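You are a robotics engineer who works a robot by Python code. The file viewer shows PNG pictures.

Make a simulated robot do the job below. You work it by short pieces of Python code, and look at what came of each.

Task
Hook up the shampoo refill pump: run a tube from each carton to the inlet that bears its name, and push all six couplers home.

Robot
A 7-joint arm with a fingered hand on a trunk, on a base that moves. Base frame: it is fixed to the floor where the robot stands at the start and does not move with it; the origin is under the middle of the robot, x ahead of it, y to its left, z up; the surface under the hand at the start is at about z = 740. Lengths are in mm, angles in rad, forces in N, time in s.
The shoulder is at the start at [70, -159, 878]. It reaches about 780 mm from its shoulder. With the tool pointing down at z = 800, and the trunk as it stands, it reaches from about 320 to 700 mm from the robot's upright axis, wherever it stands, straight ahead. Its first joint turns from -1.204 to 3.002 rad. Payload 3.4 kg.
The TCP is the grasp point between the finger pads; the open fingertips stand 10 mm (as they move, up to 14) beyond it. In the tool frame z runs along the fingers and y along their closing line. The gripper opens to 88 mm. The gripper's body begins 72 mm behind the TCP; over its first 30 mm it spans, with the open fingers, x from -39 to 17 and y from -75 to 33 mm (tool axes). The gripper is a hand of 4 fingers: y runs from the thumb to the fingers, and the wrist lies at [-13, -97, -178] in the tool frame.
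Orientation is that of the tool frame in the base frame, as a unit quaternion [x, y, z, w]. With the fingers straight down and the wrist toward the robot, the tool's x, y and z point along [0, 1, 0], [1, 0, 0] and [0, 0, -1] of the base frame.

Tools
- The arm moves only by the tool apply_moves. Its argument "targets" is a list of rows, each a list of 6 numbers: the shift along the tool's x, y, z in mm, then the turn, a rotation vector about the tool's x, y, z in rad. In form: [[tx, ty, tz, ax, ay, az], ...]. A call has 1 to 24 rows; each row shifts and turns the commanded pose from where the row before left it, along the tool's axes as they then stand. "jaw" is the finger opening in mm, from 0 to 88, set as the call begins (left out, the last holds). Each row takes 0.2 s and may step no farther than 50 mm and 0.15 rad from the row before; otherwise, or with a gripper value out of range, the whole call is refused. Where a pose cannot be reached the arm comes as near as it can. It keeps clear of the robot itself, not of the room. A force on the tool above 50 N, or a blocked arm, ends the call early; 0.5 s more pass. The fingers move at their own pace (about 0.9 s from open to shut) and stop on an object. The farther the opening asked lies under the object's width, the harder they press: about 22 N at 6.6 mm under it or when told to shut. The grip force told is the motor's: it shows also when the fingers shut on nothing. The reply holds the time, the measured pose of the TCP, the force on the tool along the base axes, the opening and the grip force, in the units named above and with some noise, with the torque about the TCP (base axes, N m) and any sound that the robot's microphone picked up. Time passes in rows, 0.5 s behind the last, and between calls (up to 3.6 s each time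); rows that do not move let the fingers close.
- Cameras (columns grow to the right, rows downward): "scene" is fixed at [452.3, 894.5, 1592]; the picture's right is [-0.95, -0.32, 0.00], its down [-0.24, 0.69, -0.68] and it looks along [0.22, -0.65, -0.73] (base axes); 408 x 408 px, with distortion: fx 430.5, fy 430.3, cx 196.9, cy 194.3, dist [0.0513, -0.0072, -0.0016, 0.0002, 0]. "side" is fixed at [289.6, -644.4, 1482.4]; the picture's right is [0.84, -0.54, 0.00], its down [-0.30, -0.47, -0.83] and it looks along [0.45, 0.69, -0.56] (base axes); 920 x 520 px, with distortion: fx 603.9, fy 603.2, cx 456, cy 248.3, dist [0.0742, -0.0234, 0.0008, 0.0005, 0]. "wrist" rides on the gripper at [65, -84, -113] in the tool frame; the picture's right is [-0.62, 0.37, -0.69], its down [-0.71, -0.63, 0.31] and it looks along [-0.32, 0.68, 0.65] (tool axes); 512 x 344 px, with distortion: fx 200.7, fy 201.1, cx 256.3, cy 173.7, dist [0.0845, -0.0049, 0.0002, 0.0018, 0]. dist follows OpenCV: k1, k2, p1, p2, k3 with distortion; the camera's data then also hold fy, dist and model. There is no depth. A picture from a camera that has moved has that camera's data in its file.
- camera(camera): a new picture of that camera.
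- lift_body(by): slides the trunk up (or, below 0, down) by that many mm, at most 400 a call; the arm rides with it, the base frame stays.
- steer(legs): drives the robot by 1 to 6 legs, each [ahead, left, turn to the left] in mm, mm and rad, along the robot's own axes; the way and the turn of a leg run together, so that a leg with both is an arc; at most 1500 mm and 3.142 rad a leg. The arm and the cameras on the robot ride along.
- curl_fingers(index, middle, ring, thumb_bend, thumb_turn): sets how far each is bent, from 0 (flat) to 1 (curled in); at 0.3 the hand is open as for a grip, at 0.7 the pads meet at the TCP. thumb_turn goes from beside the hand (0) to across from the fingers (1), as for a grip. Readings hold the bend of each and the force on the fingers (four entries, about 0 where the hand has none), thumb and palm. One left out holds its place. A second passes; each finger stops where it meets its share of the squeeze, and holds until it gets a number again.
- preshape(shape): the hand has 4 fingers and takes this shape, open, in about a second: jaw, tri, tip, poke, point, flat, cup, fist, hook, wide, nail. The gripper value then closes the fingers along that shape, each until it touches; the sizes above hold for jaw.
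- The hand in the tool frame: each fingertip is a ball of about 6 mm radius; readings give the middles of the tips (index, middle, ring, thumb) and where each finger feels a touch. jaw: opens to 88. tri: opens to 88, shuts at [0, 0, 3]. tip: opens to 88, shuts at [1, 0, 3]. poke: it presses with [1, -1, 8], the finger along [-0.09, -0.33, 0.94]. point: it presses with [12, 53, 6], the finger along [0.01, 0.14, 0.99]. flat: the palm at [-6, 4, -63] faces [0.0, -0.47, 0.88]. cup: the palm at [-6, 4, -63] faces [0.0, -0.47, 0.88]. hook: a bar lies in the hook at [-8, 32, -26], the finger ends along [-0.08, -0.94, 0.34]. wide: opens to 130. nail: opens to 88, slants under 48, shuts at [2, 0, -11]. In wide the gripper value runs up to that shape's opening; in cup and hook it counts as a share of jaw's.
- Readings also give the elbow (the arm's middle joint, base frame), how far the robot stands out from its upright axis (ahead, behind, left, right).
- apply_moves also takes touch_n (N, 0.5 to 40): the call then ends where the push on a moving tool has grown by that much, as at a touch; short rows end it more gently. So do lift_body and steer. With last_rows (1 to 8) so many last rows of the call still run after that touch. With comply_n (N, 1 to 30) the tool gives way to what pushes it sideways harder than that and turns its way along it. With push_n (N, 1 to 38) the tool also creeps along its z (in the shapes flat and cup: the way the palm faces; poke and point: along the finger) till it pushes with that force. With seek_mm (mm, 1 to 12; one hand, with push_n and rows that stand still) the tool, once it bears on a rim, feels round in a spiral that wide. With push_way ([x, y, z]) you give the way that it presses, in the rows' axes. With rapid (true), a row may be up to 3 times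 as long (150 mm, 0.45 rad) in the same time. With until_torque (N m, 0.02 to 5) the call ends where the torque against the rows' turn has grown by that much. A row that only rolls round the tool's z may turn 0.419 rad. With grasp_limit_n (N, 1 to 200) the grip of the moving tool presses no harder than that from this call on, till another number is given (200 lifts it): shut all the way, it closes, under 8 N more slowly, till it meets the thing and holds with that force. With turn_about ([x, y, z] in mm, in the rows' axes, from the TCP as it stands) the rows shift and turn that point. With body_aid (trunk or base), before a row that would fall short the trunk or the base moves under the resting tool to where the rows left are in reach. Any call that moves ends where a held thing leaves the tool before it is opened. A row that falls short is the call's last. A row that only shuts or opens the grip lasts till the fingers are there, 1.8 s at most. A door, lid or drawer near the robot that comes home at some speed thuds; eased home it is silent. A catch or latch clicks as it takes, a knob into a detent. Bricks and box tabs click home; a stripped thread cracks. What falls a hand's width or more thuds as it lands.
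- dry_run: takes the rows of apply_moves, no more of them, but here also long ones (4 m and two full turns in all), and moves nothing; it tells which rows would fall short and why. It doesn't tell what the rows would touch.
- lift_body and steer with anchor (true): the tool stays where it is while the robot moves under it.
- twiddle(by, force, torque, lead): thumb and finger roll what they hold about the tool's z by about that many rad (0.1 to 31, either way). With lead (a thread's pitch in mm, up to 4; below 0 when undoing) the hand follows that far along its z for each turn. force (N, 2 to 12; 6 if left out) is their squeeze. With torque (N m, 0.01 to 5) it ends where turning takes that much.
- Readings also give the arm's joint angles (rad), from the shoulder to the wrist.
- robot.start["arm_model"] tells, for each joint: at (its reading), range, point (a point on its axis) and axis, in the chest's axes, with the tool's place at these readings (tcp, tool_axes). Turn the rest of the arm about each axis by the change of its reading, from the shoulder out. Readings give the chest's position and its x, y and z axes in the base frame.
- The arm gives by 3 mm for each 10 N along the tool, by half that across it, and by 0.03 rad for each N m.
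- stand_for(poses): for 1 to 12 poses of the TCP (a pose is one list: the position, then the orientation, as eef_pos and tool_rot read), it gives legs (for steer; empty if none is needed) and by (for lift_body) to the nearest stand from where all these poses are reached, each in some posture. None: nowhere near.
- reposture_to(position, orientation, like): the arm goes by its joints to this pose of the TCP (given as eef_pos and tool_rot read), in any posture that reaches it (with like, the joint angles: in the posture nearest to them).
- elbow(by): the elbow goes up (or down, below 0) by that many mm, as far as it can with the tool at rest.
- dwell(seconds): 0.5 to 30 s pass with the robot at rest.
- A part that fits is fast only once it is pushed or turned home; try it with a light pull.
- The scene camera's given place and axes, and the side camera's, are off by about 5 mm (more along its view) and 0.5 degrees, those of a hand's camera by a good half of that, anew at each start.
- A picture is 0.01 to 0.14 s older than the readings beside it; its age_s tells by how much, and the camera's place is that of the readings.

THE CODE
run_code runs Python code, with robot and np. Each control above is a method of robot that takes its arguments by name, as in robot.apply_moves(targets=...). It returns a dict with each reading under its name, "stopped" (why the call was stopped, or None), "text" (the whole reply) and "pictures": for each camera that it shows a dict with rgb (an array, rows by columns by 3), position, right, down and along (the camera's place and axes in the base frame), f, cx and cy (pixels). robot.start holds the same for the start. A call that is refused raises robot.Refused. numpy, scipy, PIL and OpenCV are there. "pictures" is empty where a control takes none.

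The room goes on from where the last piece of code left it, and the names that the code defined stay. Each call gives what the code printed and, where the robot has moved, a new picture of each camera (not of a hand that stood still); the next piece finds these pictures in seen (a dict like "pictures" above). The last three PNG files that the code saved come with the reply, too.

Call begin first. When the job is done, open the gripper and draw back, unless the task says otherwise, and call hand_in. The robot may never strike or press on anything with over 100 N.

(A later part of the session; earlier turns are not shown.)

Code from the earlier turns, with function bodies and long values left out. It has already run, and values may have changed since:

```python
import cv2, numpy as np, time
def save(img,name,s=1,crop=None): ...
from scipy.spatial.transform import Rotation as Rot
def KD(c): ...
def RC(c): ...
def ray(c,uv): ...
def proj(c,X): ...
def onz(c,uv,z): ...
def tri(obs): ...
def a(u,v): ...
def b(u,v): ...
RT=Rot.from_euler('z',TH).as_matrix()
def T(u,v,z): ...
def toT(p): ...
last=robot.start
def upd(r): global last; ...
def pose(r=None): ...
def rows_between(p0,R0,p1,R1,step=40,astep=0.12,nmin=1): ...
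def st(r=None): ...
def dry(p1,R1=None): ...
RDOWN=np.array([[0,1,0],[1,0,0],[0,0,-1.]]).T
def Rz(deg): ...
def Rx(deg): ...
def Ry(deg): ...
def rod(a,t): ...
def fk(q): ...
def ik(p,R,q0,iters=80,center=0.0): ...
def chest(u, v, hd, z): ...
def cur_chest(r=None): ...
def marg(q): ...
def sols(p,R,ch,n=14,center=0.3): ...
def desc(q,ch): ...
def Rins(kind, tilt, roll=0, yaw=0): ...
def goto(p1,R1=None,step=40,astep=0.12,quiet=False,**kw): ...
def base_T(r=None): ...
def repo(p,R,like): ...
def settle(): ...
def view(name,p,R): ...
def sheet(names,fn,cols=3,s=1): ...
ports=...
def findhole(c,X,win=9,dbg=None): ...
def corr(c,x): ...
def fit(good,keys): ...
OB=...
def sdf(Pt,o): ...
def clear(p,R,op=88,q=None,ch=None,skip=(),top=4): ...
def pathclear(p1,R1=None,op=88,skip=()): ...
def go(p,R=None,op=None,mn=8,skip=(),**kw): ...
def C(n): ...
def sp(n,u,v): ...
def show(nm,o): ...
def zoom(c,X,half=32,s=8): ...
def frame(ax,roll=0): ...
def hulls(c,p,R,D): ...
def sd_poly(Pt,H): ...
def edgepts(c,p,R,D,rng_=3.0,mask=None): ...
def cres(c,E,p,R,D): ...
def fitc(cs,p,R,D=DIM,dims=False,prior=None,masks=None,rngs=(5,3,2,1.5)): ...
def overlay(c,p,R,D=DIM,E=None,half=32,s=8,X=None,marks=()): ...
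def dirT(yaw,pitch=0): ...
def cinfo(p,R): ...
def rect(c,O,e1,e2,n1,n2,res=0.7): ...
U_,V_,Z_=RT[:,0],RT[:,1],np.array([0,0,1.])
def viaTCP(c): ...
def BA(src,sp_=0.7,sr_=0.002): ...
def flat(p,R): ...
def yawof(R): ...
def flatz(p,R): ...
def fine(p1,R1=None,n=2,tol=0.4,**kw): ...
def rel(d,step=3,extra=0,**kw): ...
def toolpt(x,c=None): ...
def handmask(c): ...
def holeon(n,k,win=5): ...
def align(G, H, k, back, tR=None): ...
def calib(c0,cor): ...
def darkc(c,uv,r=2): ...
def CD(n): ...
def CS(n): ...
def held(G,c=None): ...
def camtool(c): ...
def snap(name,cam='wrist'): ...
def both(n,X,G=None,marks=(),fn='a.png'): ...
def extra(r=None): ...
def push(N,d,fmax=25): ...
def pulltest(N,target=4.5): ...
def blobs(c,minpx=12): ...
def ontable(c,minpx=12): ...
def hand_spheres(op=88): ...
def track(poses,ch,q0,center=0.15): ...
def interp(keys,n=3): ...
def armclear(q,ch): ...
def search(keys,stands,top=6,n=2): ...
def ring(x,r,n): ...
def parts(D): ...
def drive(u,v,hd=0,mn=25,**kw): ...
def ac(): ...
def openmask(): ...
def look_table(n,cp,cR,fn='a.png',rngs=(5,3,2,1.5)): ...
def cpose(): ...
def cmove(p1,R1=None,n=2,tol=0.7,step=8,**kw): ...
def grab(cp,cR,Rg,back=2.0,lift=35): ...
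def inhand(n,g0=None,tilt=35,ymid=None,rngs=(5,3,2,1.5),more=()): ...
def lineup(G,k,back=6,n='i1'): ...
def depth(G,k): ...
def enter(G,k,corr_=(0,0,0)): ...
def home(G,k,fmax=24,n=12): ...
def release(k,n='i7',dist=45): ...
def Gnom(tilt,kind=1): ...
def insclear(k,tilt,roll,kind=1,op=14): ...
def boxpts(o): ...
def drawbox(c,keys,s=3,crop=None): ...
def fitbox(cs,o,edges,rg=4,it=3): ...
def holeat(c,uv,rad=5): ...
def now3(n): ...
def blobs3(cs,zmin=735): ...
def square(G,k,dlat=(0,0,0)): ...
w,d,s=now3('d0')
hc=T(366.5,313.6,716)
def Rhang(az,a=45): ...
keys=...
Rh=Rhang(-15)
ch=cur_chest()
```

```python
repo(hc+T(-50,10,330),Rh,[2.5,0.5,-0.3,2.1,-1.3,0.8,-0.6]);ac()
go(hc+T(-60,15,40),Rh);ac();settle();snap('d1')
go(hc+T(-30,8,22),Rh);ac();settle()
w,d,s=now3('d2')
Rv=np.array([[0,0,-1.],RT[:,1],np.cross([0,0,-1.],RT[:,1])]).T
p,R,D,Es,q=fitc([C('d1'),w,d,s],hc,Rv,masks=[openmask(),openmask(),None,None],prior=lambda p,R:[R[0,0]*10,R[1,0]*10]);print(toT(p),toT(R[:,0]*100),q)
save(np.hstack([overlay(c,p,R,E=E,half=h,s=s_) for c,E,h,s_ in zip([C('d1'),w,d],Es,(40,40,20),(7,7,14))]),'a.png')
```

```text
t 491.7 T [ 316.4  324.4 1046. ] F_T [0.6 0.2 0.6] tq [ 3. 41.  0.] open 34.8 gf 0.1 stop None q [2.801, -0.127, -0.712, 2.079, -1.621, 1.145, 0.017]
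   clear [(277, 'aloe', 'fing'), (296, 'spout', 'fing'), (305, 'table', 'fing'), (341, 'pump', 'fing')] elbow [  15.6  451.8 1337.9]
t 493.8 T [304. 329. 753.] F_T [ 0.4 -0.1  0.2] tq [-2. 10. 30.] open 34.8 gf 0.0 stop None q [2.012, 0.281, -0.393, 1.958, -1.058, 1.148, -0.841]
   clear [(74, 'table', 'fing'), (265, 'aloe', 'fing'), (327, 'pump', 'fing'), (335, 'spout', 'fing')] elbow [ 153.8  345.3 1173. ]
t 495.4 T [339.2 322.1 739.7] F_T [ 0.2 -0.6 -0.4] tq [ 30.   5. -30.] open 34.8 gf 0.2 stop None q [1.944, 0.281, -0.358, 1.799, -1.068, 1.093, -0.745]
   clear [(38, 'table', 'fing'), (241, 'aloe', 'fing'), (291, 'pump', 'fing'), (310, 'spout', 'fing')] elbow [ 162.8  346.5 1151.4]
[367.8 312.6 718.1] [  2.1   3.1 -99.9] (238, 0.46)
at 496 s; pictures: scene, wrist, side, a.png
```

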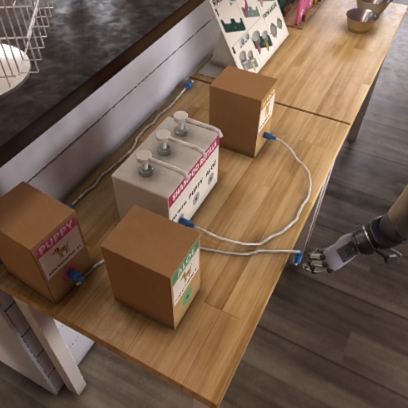

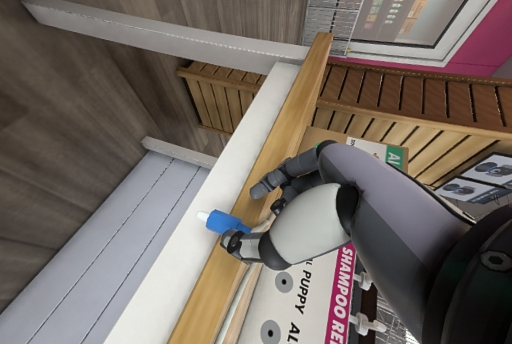

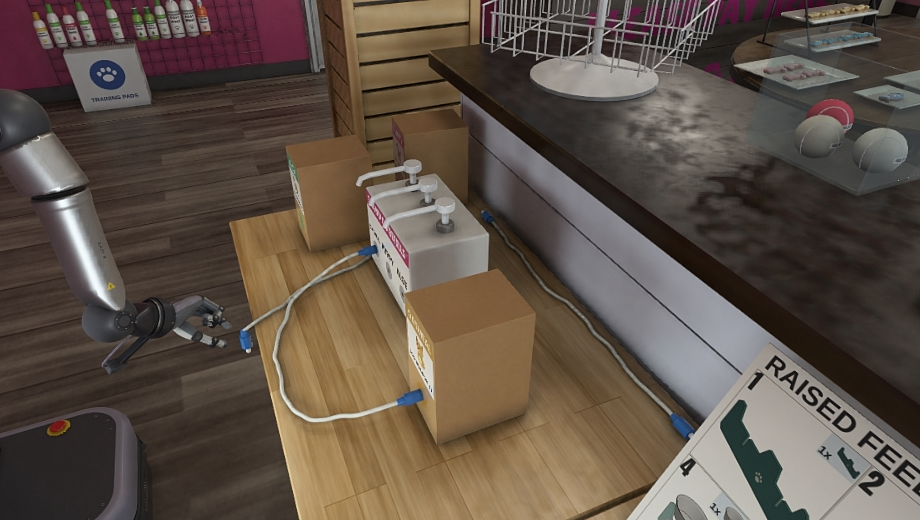

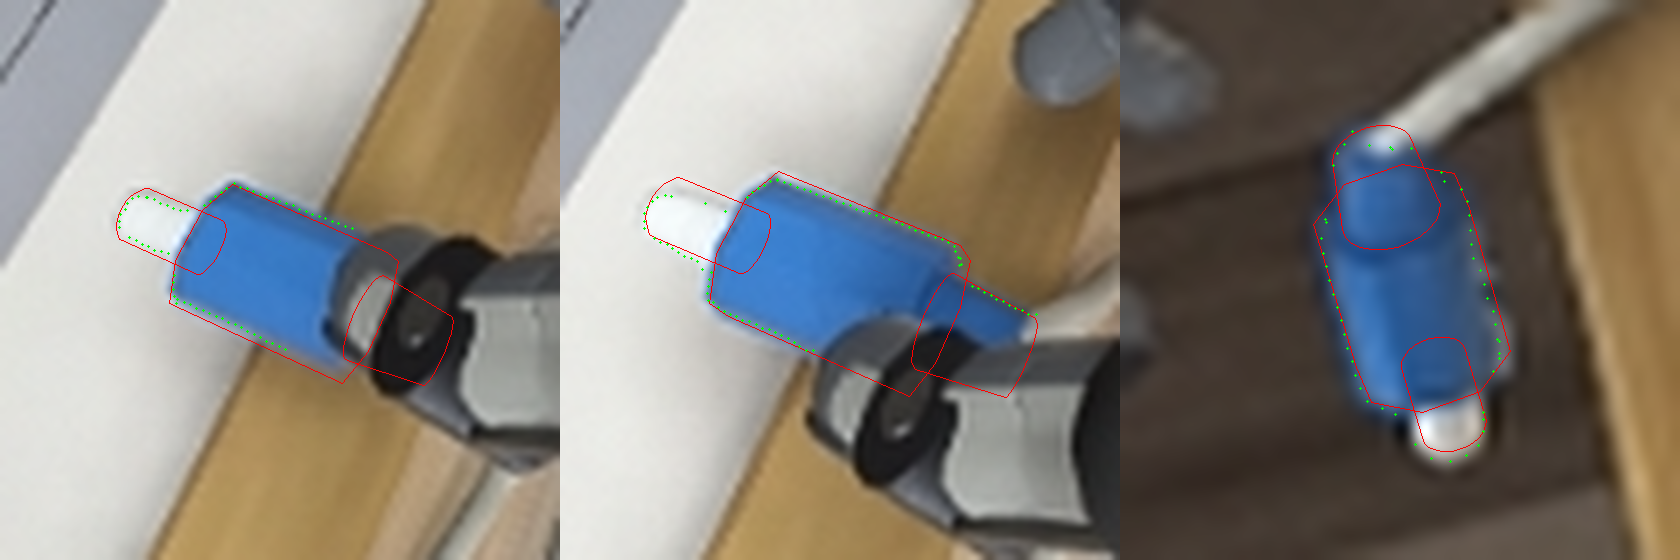

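```python
hp=p.copy()
pg=hp+[0,0,2.5]-Rh@np.array([0,-0.5,2.7])
cmove(pg-Rh[:,2]*8,Rh,touch_n=4);cmove(pg,Rh,step=2,n=3,touch_n=3);ac()
G=Gnom(45)
both('d3',hp,G)
```

```text
cam TCP [359.6 314.  729. ] target [360.7 315.1 728.2] F [0.3 0.1 0.1]
  cam TCP [365.7 312.9 721.7] target [366.1 313.6 722.5] F [-0.2 -0.2 -0.7]
   clear [(10, 'table', 'fing'), (227, 'aloe', 'fing'), (263, 'pump', 'fing'), (295, 'spout', 'fing')] elbow [ 166.2  345.5 1129. ]
at 501 s; pictures: scene, wrist, side, a.png
```

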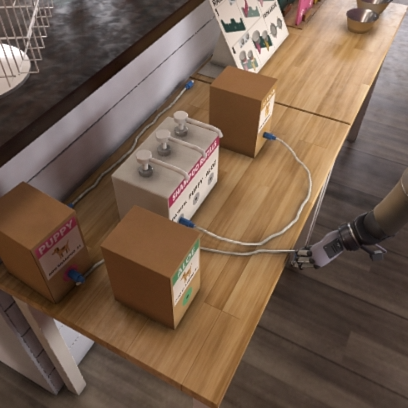

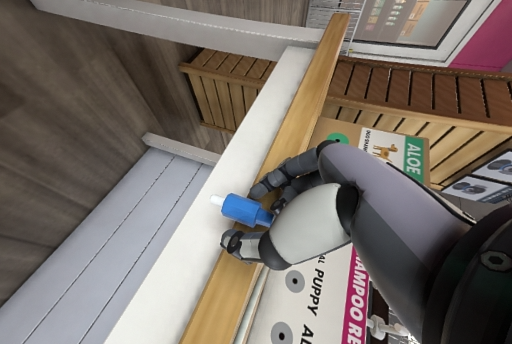

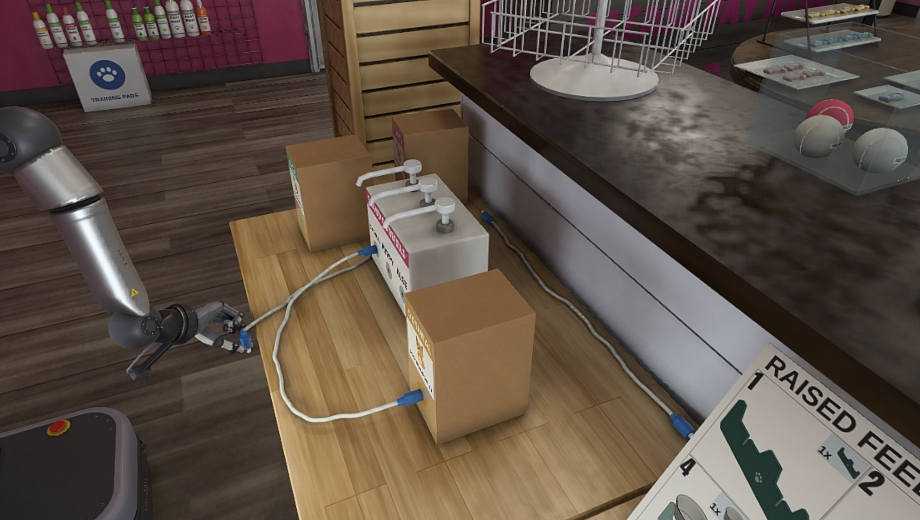

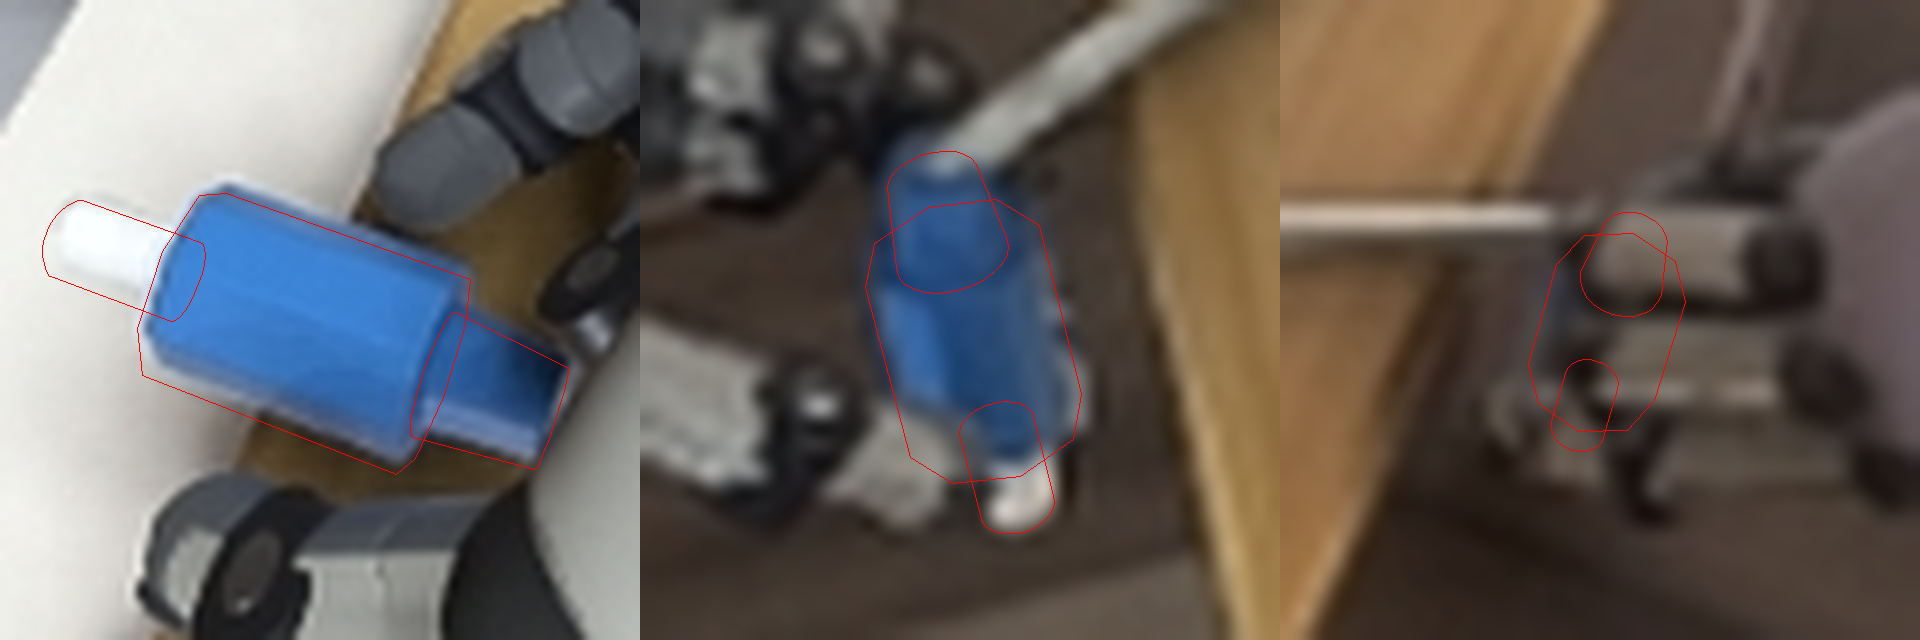

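```python
upd(robot.apply_moves(targets=[[0]*6]*3,jaw=26))
upd(robot.apply_moves(targets=[[0]*6]*5,jaw=0));st();extra()
w,d,s=now3('g2');G,p,R,E=inhand('g2',tilt=45)
save(np.hstack([overlay(w,p,R,E=E,half=40),overlay(d,p,R,half=20,s=16)]),'a.png')
```

```text
t 503.7 T [368.1 311.5 722.4] F_T [-0.8 -0.2  0.4] tq [-17. -23. -50.] open 12.3 gf 22.2 stop None q [1.852, 0.288, -0.333, 1.623, -1.096, 1.054, -0.656]
   | mean force: [0.21, -0.07, 0.05] ; finger forces: [20.6, 0.1, 0.0, 0.0, 20.7, 0.0] ; fingertips: [[0.0, 11.9, 3.2], [-6.7, -3.1, -47.0], [-21.0, -6.5, -52.0], [0.1, -10.8, 1.8]] ; touch: [[0.0, 10.7, 3.5], -, -, [0.6, -7.8, 2.2]]
g2 in hand: centre [0.2 1.6 8.1] tilt 49.1 side -1.4 (104, 0.13) | centre [371.6 312.9 715.9] yaw -35.8 pitch -85.7 roll -14 tip [373.3 311.7 689. ]
at 504 s; pictures: scene, wrist, side, a.png
```

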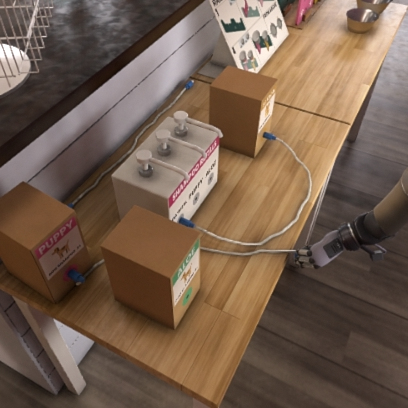

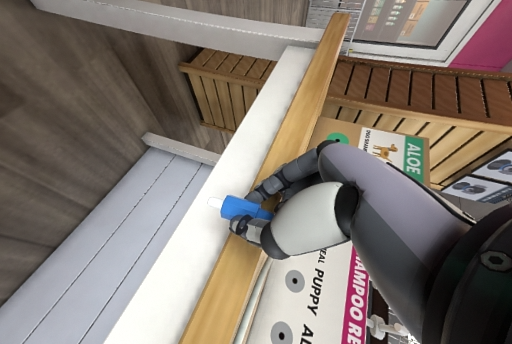

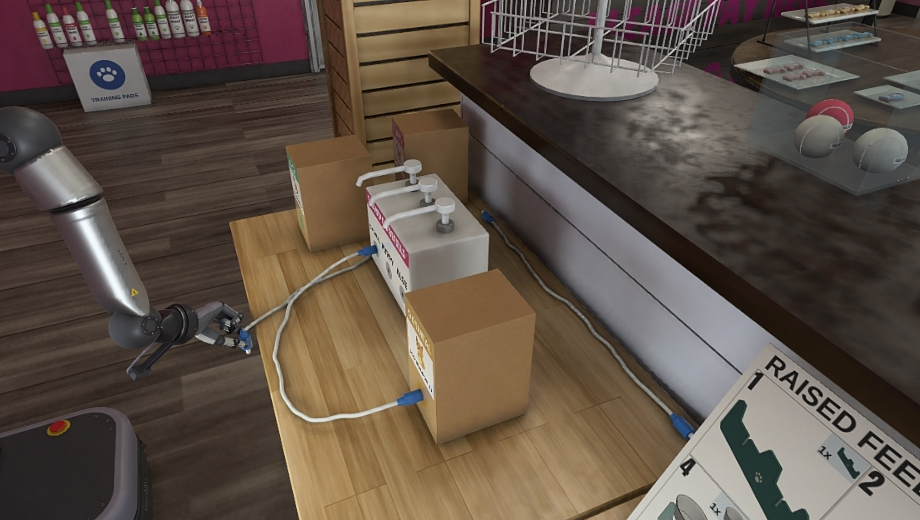

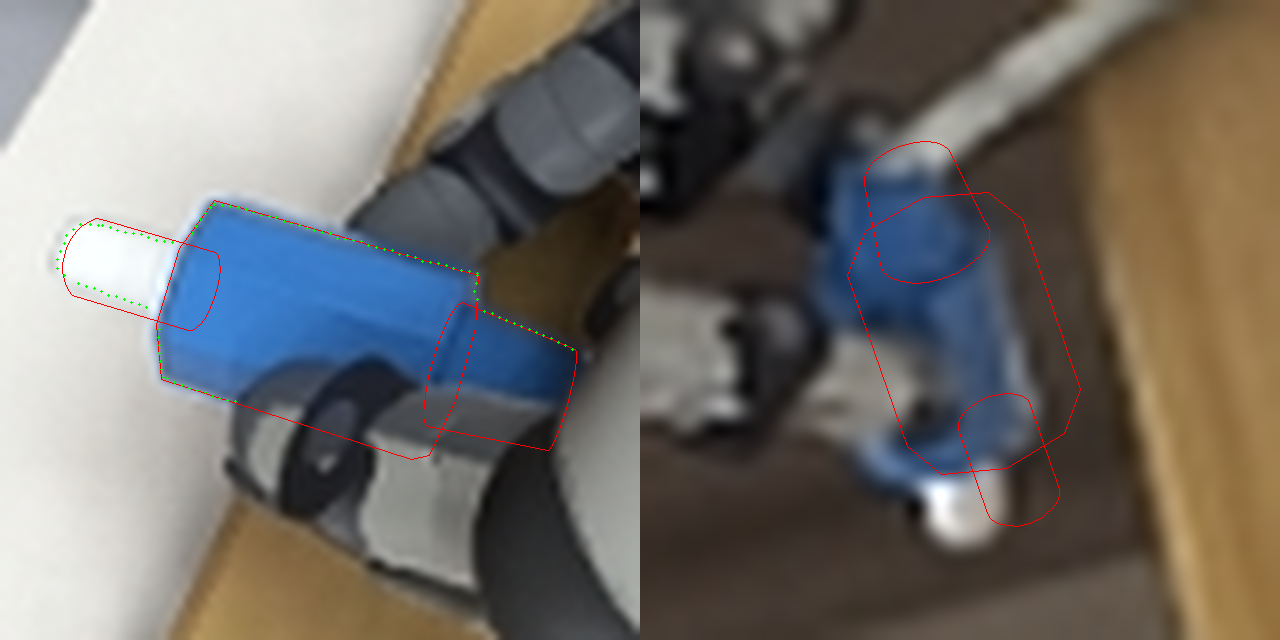

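```python
go(T(360,314,770),Rh,step=10,mn=5,quiet=True)
go(T(400,314,850),Rh,step=15);ac()
go(T(450,314,860),Rins(1,45,0,80),step=15,astep=0.08);ac()
w,d,s=now3('g3')
```

```text
t 507.0 T [399.5 314.9 851.1] F_T [ 0.6  0.6 -0.2] tq [  8.  11. -10.] open 12.3 gf 22.2 stop None q [2.206, 0.173, -0.454, 1.74, -1.274, 1.0, -0.372]
   clear [(102, 'table', 'thumb'), (204, 'aloe', 'fing'), (213, 'spout', 'fing'), (234, 'pump', 'fing')] elbow [ 139.   374.2 1223.2]
t 513.3 T [450.4 313.3 859.1] F_T [1.  0.2 0.1] tq [ 30.   5. -10.] open 12.2 gf 21.9 stop None q [2.005, 0.319, -0.398, 1.244, -1.518, 0.953, 1.988]
   clear [(110, 'table', 'thumb'), (132, 'spout', 'fing'), (154, 'pump', 'fing'), (202, 'aloe', 'fing')] elbow [ 152.7  334.7 1169.3]
at 513 s; pictures: scene, wrist, side
```

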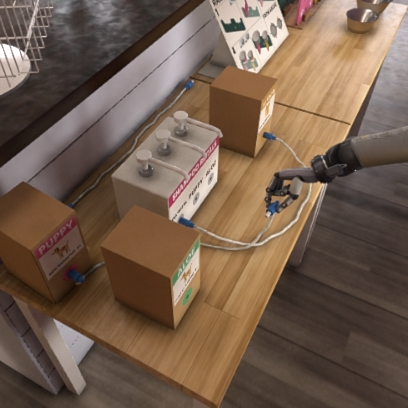

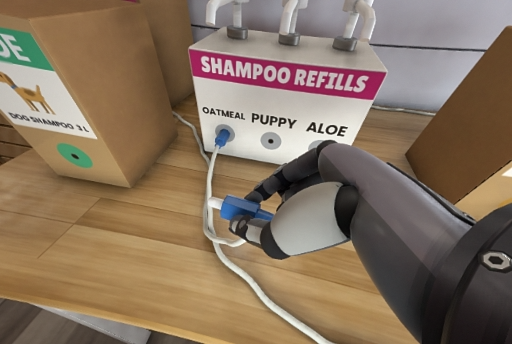

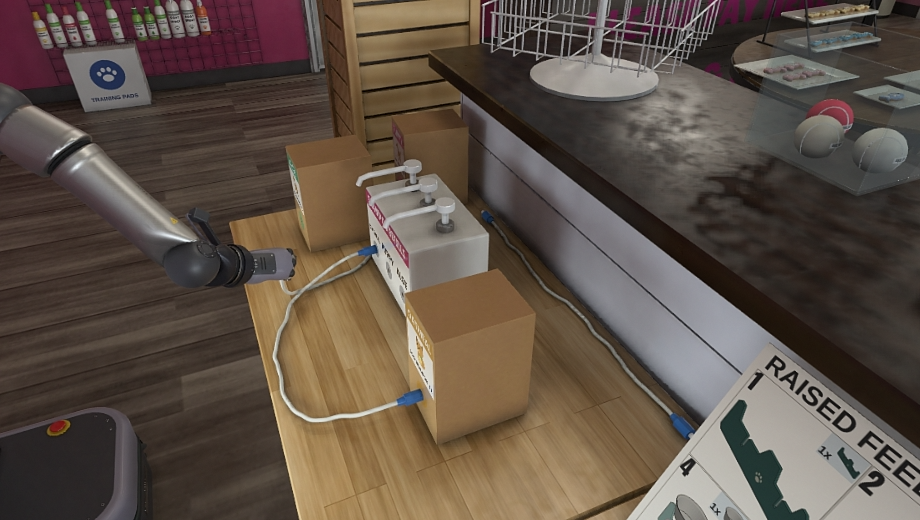

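```python
Ri=Rins(1,45,-15,0)
print(dry(T(520,317,820),Ri))
poses=interp([pose(),(T(520,317,820),Ri),(T(630,317,792),Ri)],5)
for s_ in [(-170,590,0,1082),(-20,590,0,1082),(0,700,0,1082),(0,800,0,1082),(50,800,0,1082)]:
    ch=chest(*s_);qs=track(poses,ch,np.array(last['joint angles']),0.3)
    if qs: print(s_,'m %.2f'%min(marg(q) for q in qs),[np.array2string(qs[i],precision=2) for i in (0,5,10)])
    else: print(s_,None)
```

```text
every row is in reach
fingertips at the last pose, as now bent (base frame): [[564.0, 217.0, 823.0], [526.0, 245.0, 850.0], [512.0, 248.0, 843.0], [568.0, 240.0, 818.0]]
(-170, 590, 0, 1082) None
(-20, 590, 0, 1082) m 0.35 ['[ 2.3   0.37 -0.56  1.89 -1.43  1.06  1.5 ]', '[2.03 0.3  0.24 1.9  0.84 1.33 0.48]', '[1.73 0.32 0.48 1.3  0.83 1.21 0.12]']
(0, 700, 0, 1082) m 0.48 ['[ 2.15  0.51 -0.76  1.57 -1.55  1.31  1.66]', '[ 2.11  0.37 -0.09  1.92  0.62  1.1   0.65]', '[1.81 0.48 0.27 1.35 0.71 1.01 0.22]']
(0, 800, 0, 1082) m 0.54 ['[ 1.92  0.74 -0.78  1.03 -1.6   1.46  1.9 ]', '[ 2.06  0.41 -0.34  1.74  0.42  0.86  0.83]', '[1.76 0.55 0.1  1.14 0.66 0.74 0.27]']
(50, 800, 0, 1082) m 0.50 ['[ 2.02  0.75 -0.87  1.21 -1.63  1.51  1.76]', '[ 2.1   0.4  -0.43  1.91  0.3   0.97  0.97]', '[ 1.89  0.52 -0.09  1.42  0.54  0.81  0.53]']
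at 513 s; pictures: scene, wrist, side
```

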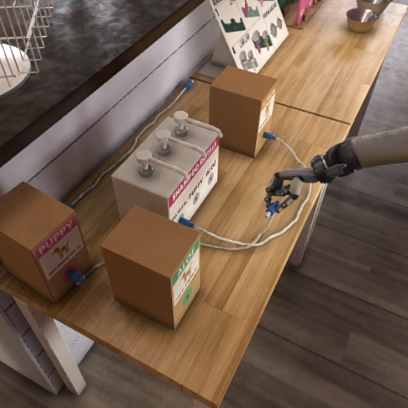

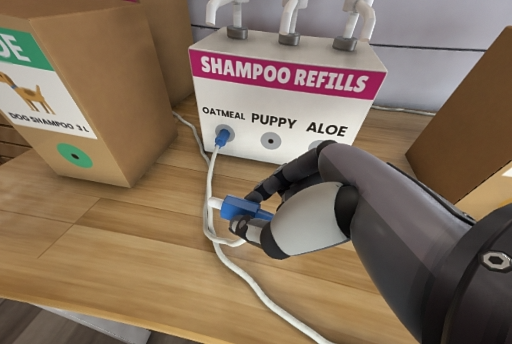

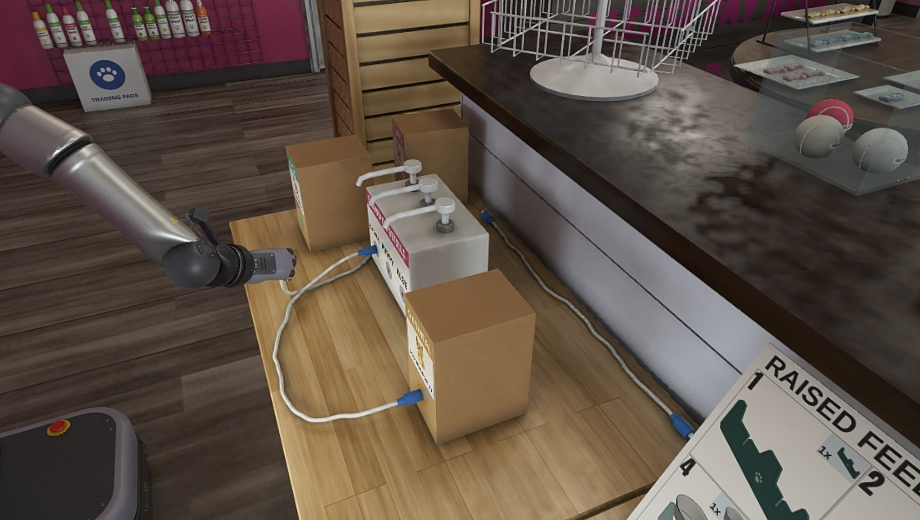

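```python
drive(-20,610,0,anchor=True);st()
go(T(470,240,850),Rins(1,45,-5,30),step=12,astep=0.07);ac()
go(T(555,250,815),Rins(1,45,-12,5),step=12,astep=0.07);ac()
go(T(570,317,796),Ri,step=10);ac();settle()
w,d,s=now3('i0');G,p,R,E=inhand('i0',tilt=47,ymid=-0.3)
save(np.hstack([overlay(w,p,R,E=E,half=60,s=6,X=p+R[:,0]*25,marks=[ports['i_pup']]),overlay(d,p,R,half=30,s=12,X=p+R[:,0]*25,marks=[ports['i_pup']])]),'a.png')
```

```text
base [-13.2 607.6  -0. ] None
t 517.2 T [452.3 311.6 860.1] F_T [ 0.4  0.2 -0.6] tq [-23. -44.  20.] open 12.2 gf 21.4 stop None q [2.323, 0.428, -0.586, 1.855, -1.501, 1.056, 1.522]
t 520.5 T [470.8 240.  850.4] F_T [-0.5  0.5  0. ] tq [-20.  -3.  10.] open 12.2 gf 21.7 stop None q [2.33, 0.367, -0.497, 2.119, -0.372, 0.929, 1.166]
   clear [(101, 'table', 'thumb'), (152, 'spout', 'fing'), (160, 'pump', 'fing'), (179, 'oat', 'fing')] elbow [ 259.4  336.9 1239.2]
t 522.6 T [553.  248.4 813.8] F_T [ 0.3 -0.4 -0.2] tq [20.  3. 20.] open 12.2 gf 21.9 stop None q [2.016, 0.023, -0.279, 1.785, 0.677, 0.791, 0.915]
   clear [(63, 'table', 'thumb'), (83, 'pump', 'fing'), (84, 'spout', 'cam'), (128, 'aloe', 'cam')] elbow [ 317.9  435.1 1178.2]
t 524.7 T [568.8 319.  795. ] F_T [-0.2 -1.1  0.8] tq [-20.  -3.  30.] open 12.3 gf 21.7 stop None q [1.925, -0.175, -0.185, 1.669, 1.101, 0.84, 0.709]
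   clear [(43, 'table', 'thumb'), (47, 'aloe', 'cam'), (68, 'pump', 'thumb'), (72, 'spout', 'cam')] elbow [ 323.5  495.9 1149.9]
i0 in hand: centre [ 1.8 -0.2  6.2] tilt 44.0 side -0.8 (103, 0.12) | centre [575.  317.6 792.9] yaw 1.5 pitch 0.8 roll -11 tip [602.  318.3 793.2]
at 525 s; pictures: scene, wrist, side, a.png
```

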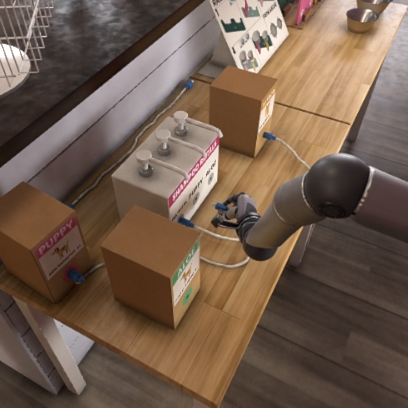

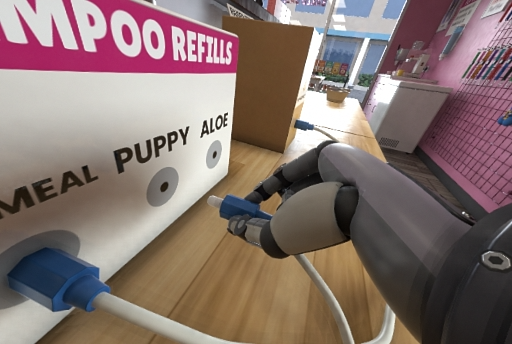

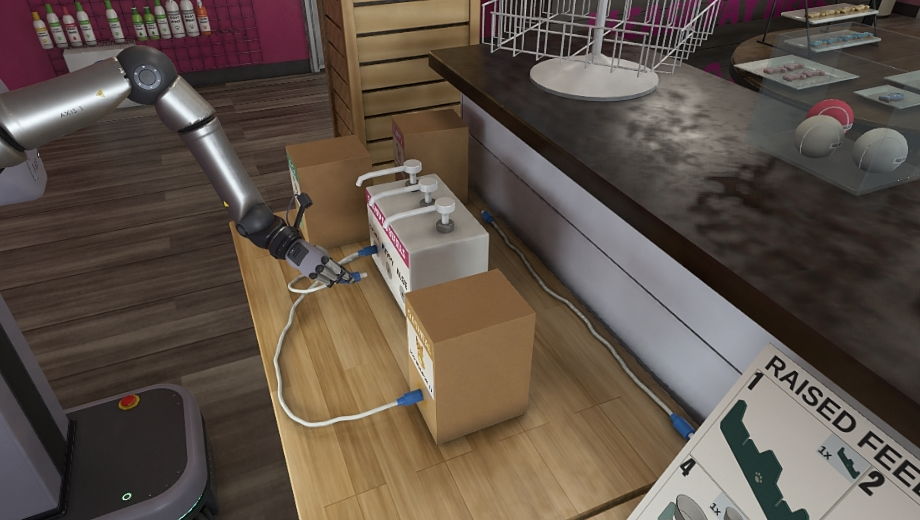

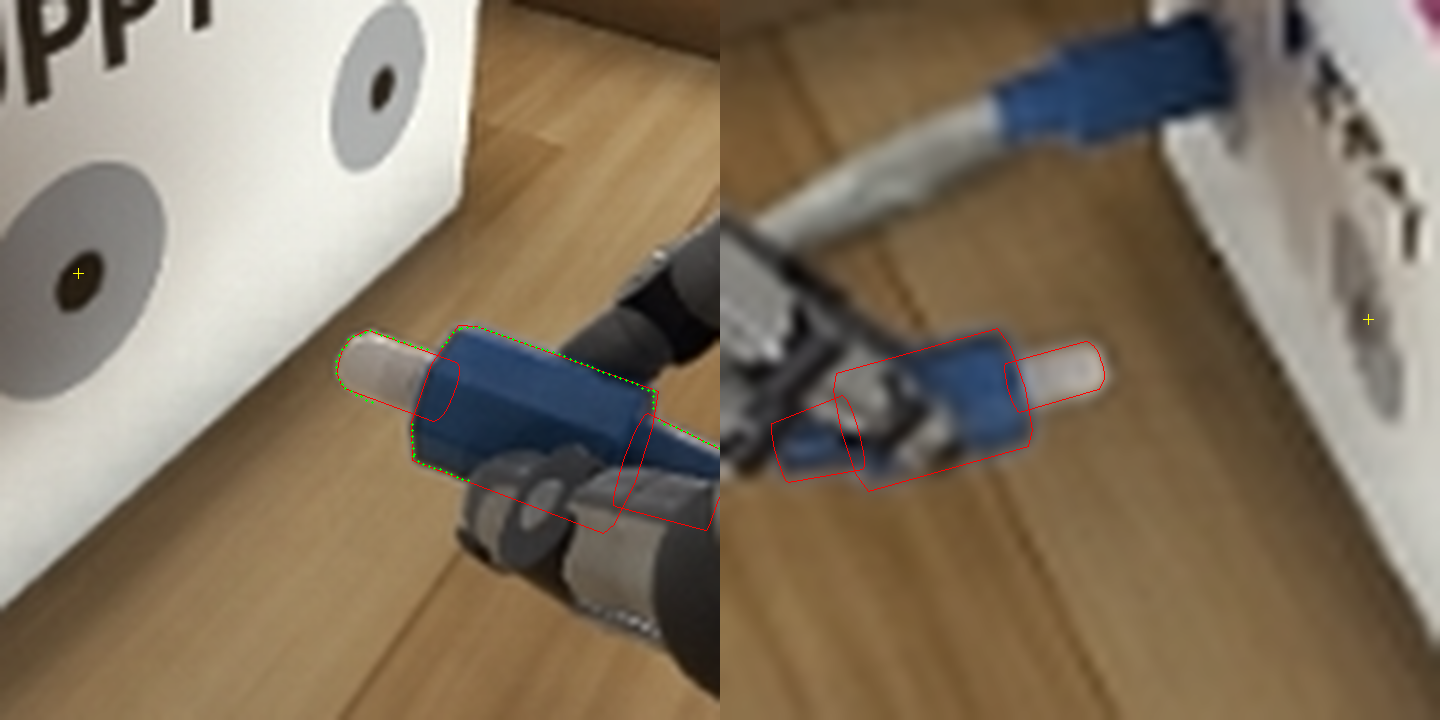

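```python
drive(10,700,0,anchor=True);st();settle()
w,d,s=now3('i0');G,p,R,E=inhand('i0',G,ymid=-0.3)
uv=findhole(w,ports['i_pup'],4);o,dd=ray(w,uv);print('port on ray',toT(o+dd*((ports['i_pup']-o)@dd)))
lineup(G,'i_pup')
```

```text
base [  8.8 703.5  -0.2] None
t 527.8 T [568.9 319.1 794.7] F_T [-0.7 -0.9  0.1] tq [ 13. -18.  30.] open 11.9 gf 21.8 stop None q [1.916, 0.016, -0.311, 1.705, 0.78, 0.81, 0.892]
i0 in hand: centre [ 1.2 -0.2  6.3] tilt 44.6 side -2.4 (103, 0.11) | centre [574.7 317.6 792.5] yaw 2.7 pitch -0.2 roll -12 tip [601.7 318.9 792.4]
port on ray [645.7 317.7 788.5]
clear at home [(8, 'pump', 'thumb'), (23, 'aloe', 'wrist'), (29, 'spout', 'cam'), (41, 'table', 'thumb')]
  cam TCP [606.7 318.8 793.5] target [607.9 318.1 793. ] F [ 0.8 -0.4  0. ]
centre [612.  317.8 789.9] yaw -0.2 pitch -0.4 roll -12 tip [639.  317.7 789.7]
   clear [(29, 'aloe', 'forearm'), (29, 'pump', 'thumb'), (39, 'spout', 'cam'), (41, 'table', 'thumb')] elbow [ 356.1  536.7 1133.1]
at 533 s; pictures: scene, wrist, side, a.png
```

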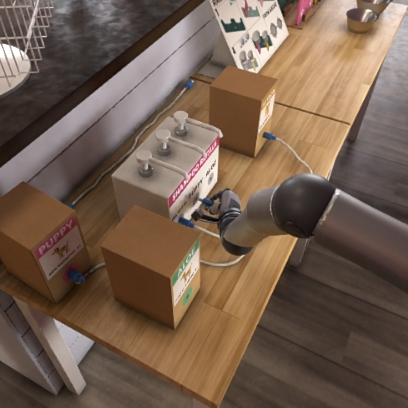

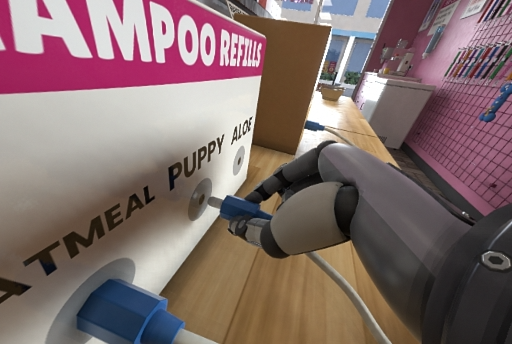

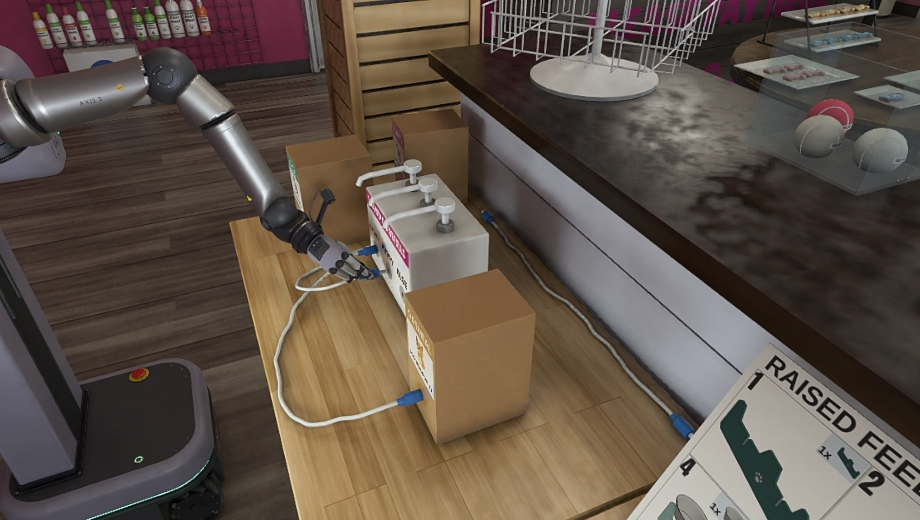

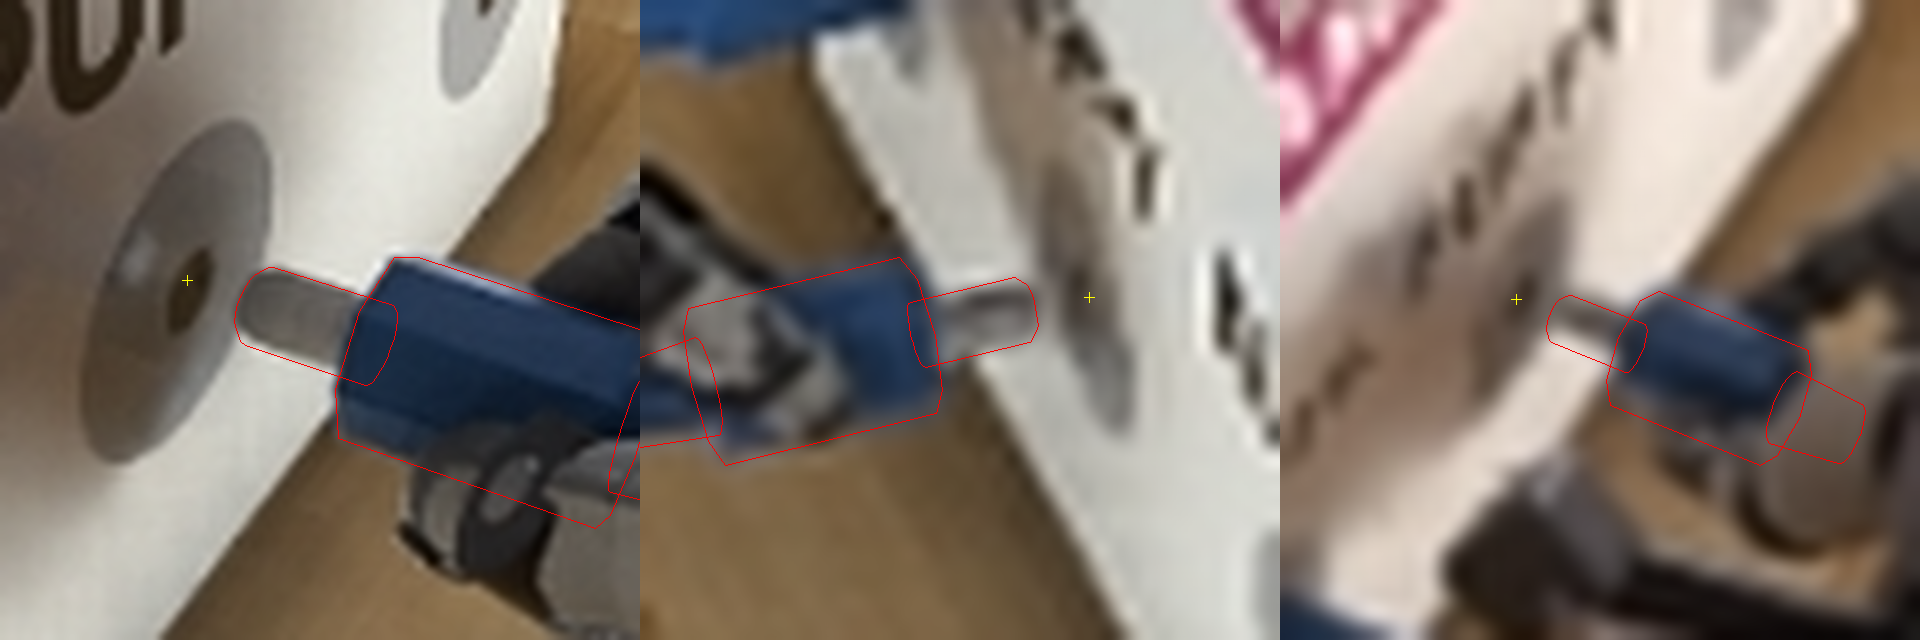

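```python
enter(G,'i_pup',(0,0.2,-0.4))
f=toT(last['ft_force'])
if -f[0]<4.5 and depth(G,'i_pup')[0]>1: snd=home(G,'i_pup',fmax=21,n=11)
both('i4',ports['i_pup']-U_*12,G,marks=[ports['i_pup']]);ac()
```

```text
t 535.5 T [616.9 319.4 794. ] F_T [-1.5  0.2 -1.6] tq [ 0.  0. 50.] open 12.0 gf 22.5 stop None q [1.838, 0.007, -0.3, 1.452, 1.044, 0.707, 0.639]
depth 2.653535305374201 [ 0.  -0.9  0.5]
T [617.8 318.  793. ] F [-3.3 -0.1  0.2] tq [ -7. -21.  20.] op 11.0 ff 20.0 19.7 tip [0.5, 11.8, 2.9] [-0.4, -11.7, 2.1] [] 
      depth 3.7 [ 0.  -2.   0.2]
T [619.5 317.6 794.6] F [-5.1  0.3  0.2] tq [ -3.  20. -20.] op 11.4 ff 21.6 22.4 tip [-0.5, 11.4, 2.3] [-0.1, -10.6, 1.9] [] 
      depth 4.9 [ 0.  -0.8  0.8]
T [622.  317.5 795.1] F [-5.3  1.1 -0.1] tq [20.  3. 60.] op 11.5 ff 21.4 22.4 tip [-0.5, 11.4, 2.3] [-0.1, -10.6, 1.9] [] 
      depth 7.7 [ 0.  -0.9  0.1]
T [621.6 319.2 794. ] F [-7.8  0.2 -0.4] tq [22. 54.  0.] op 11.4 ff 21.5 22.3 tip [-0.5, 11.4, 2.3] [-0.1, -10.6, 1.9] [] 
      depth 8.3 [ 0.  -0.  -0.4]
T [623.2 318.8 793.3] F [-9.7  0.7 -1. ] tq [ 7. 21. 20.] op 11.4 ff 21.2 22.6 tip [-0.5, 11.4, 2.3] [0.7, -11.0, 2.4] [] 
      depth 8.8 [ 0.  -0.5  0.1]
T [623.6 318.9 792.9] F [-10.7   0.9   0.1] tq [-20.  -3.  20.] op 11.5 ff 21.4 22.8 tip [-0.5, 11.4, 2.3] [1.0, -11.1, 1.6] [] 
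      depth 8.7 [ 0.  -0.3 -0.5]
T [625.7 319.6 793. ] F [-14.1   0.9  -0.1] tq [-23.  17.  10.] op 11.8 ff 21.5 22.7 tip [-0.5, 11.4, 2.3] [1.0, -11.1, 1.6] [] 
      depth 11.9 [ 0.   0.2 -0.2]
T [628.3 319.5 792.8] F [-11.3   1.2  -0.4] tq [ -8.  49. -10.] op 11.8 ff 21.1 22.8 tip [-0.5, 11.4, 2.3] [1.0, -11.1, 1.6] ['heard: snap'] 
      depth 14.2 [0.  0.8 0.6]
   clear [(7, 'pump', 'thumb'), (16, 'aloe', 'forearm'), (28, 'spout', 'cam'), (41, 'table', 'thumb')] elbow [ 355.8  533.7 1123. ]
at 545 s; pictures: scene, wrist, side, a.png
```

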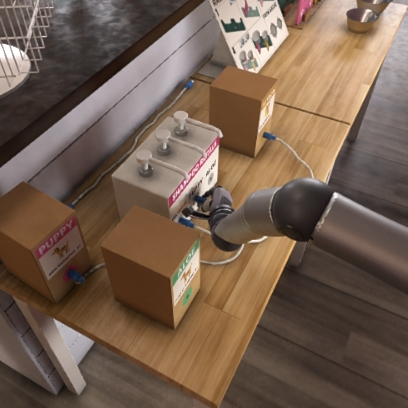

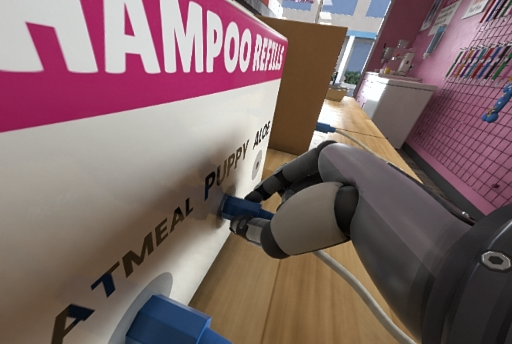

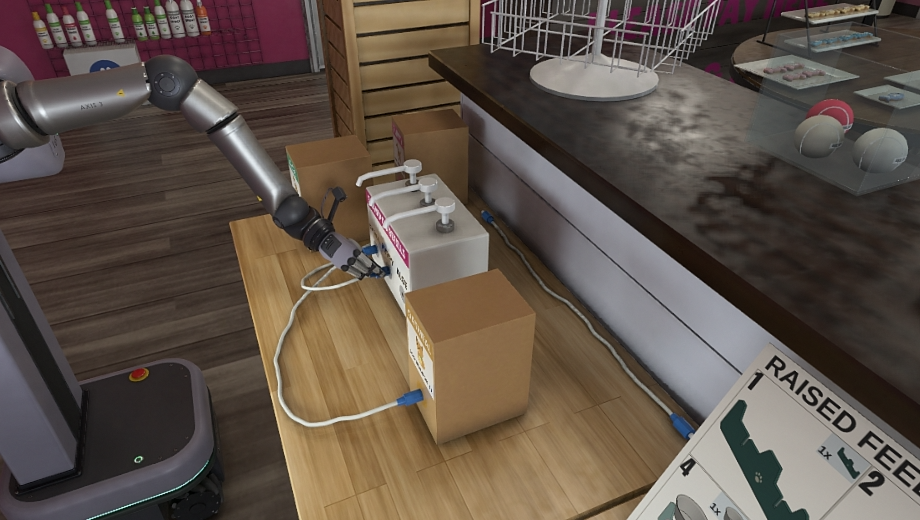

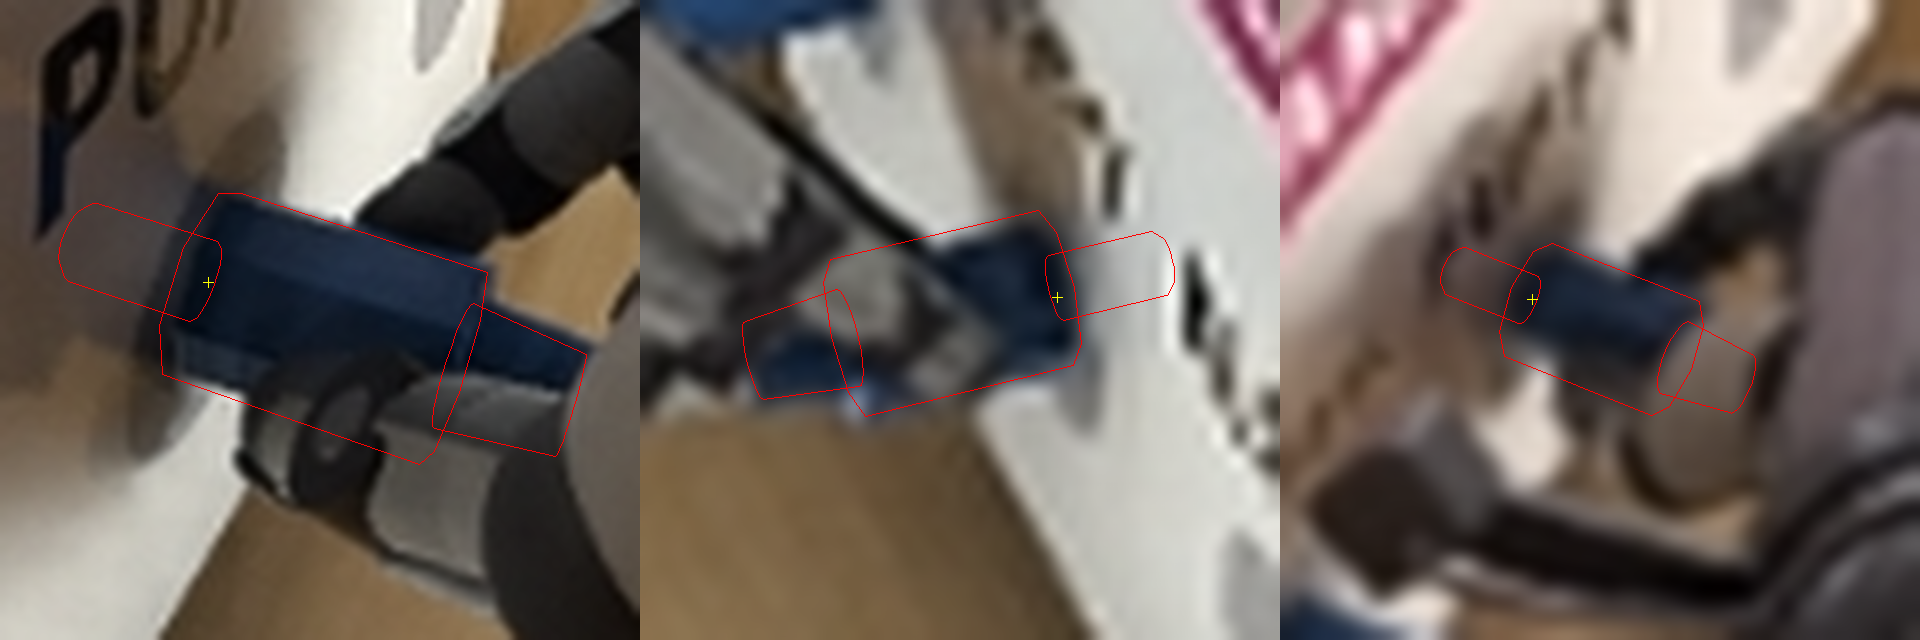

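```python
pulltest(U_,4)
upd(robot.apply_moves(targets=[[0]*6]*4,jaw=34))
p0,R0=pose();d_=-R0[:,2]*45-U_*10;print(pathclear(p0+d_,R0,34));rel(d_,step=6);st()
both('i7',ports['i_pup']-U_*15)
go(T(480,280,960),Rins(1,35,0,10),step=20);ac()
```

```text
T [627.4 319.2 792. ] F [-6.8  0.5 -0.6] tq [ 23. -17. -20.] op 11.9 ff 21.6 22.0 tip [-0.5, 11.4, 2.3] [1.4, -10.5, 1.7] [] 
T [626.9 319.2 792. ] F [-2.6  0.2 -1.6] tq [-5. 30. 40.] op 12.0 ff 21.0 21.6 tip [-0.5, 11.4, 2.3] [2.4, -12.2, 2.5] [] 
T [626.2 320.1 792. ] F [-1.9  0.1 -0.3] tq [-20.  -3.  20.] op 11.9 ff 20.8 20.9 tip [-0.5, 11.4, 2.3] [1.1, -12.7, 1.6] [] 
T [625.7 320.3 791.5] F [ 1.4 -0.8  0.1] tq [ 7. 21. 20.] op 11.8 ff 20.9 20.2 tip [-0.5, 11.4, 2.3] [2.3, -12.0, 2.2] [] 
T [625.5 320.3 793. ] F [ 4.  -0.8 -1. ] tq [-13.  18.  10.] op 11.8 ff 20.3 19.8 tip [-0.5, 11.4, 2.3] [2.3, -12.0, 2.2] [] 
T [625.4 320.3 793.1] F [ 5.9 -0.4 -1.1] tq [-3. 20. 20.] op 11.8 ff 19.9 19.9 tip [-0.5, 11.4, 2.3] [2.3, -12.0, 2.2] [] 
T [625.7 320.3 793.1] F [ 4.4 -1.3  0. ] tq [ 10.   2. -20.] op 11.8 ff 20.9 19.6 tip [-0.5, 11.4, 2.3] [1.2, -12.2, 2.0] [] 
((10, 'pump', 'thumb'), np.float64(0.0))
t 557.8 T [583.1 329.7 823.5] F_T [-0.2  0.5  0.1] tq [-18. -13.  10.] open 34.3 gf 0.1 stop None q [1.988, -0.042, -0.302, 1.7, 0.956, 0.75, 0.757]
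t 560.1 T [480.9 281.  959.5] F_T [ 0.  -0.3 -0.5] tq [-18. -13. -30.] open 34.3 gf 0.1 stop None q [2.759, 0.216, -0.571, 2.108, 0.302, 0.265, 0.684]
   clear [(124, 'spout', 'fing'), (159, 'pump', 'fing'), (200, 'aloe', 'cam'), (211, 'table', 'thumb')] elbow [ 200.3  468.  1324.7]
at 560 s; pictures: scene, wrist, side, a.png
```

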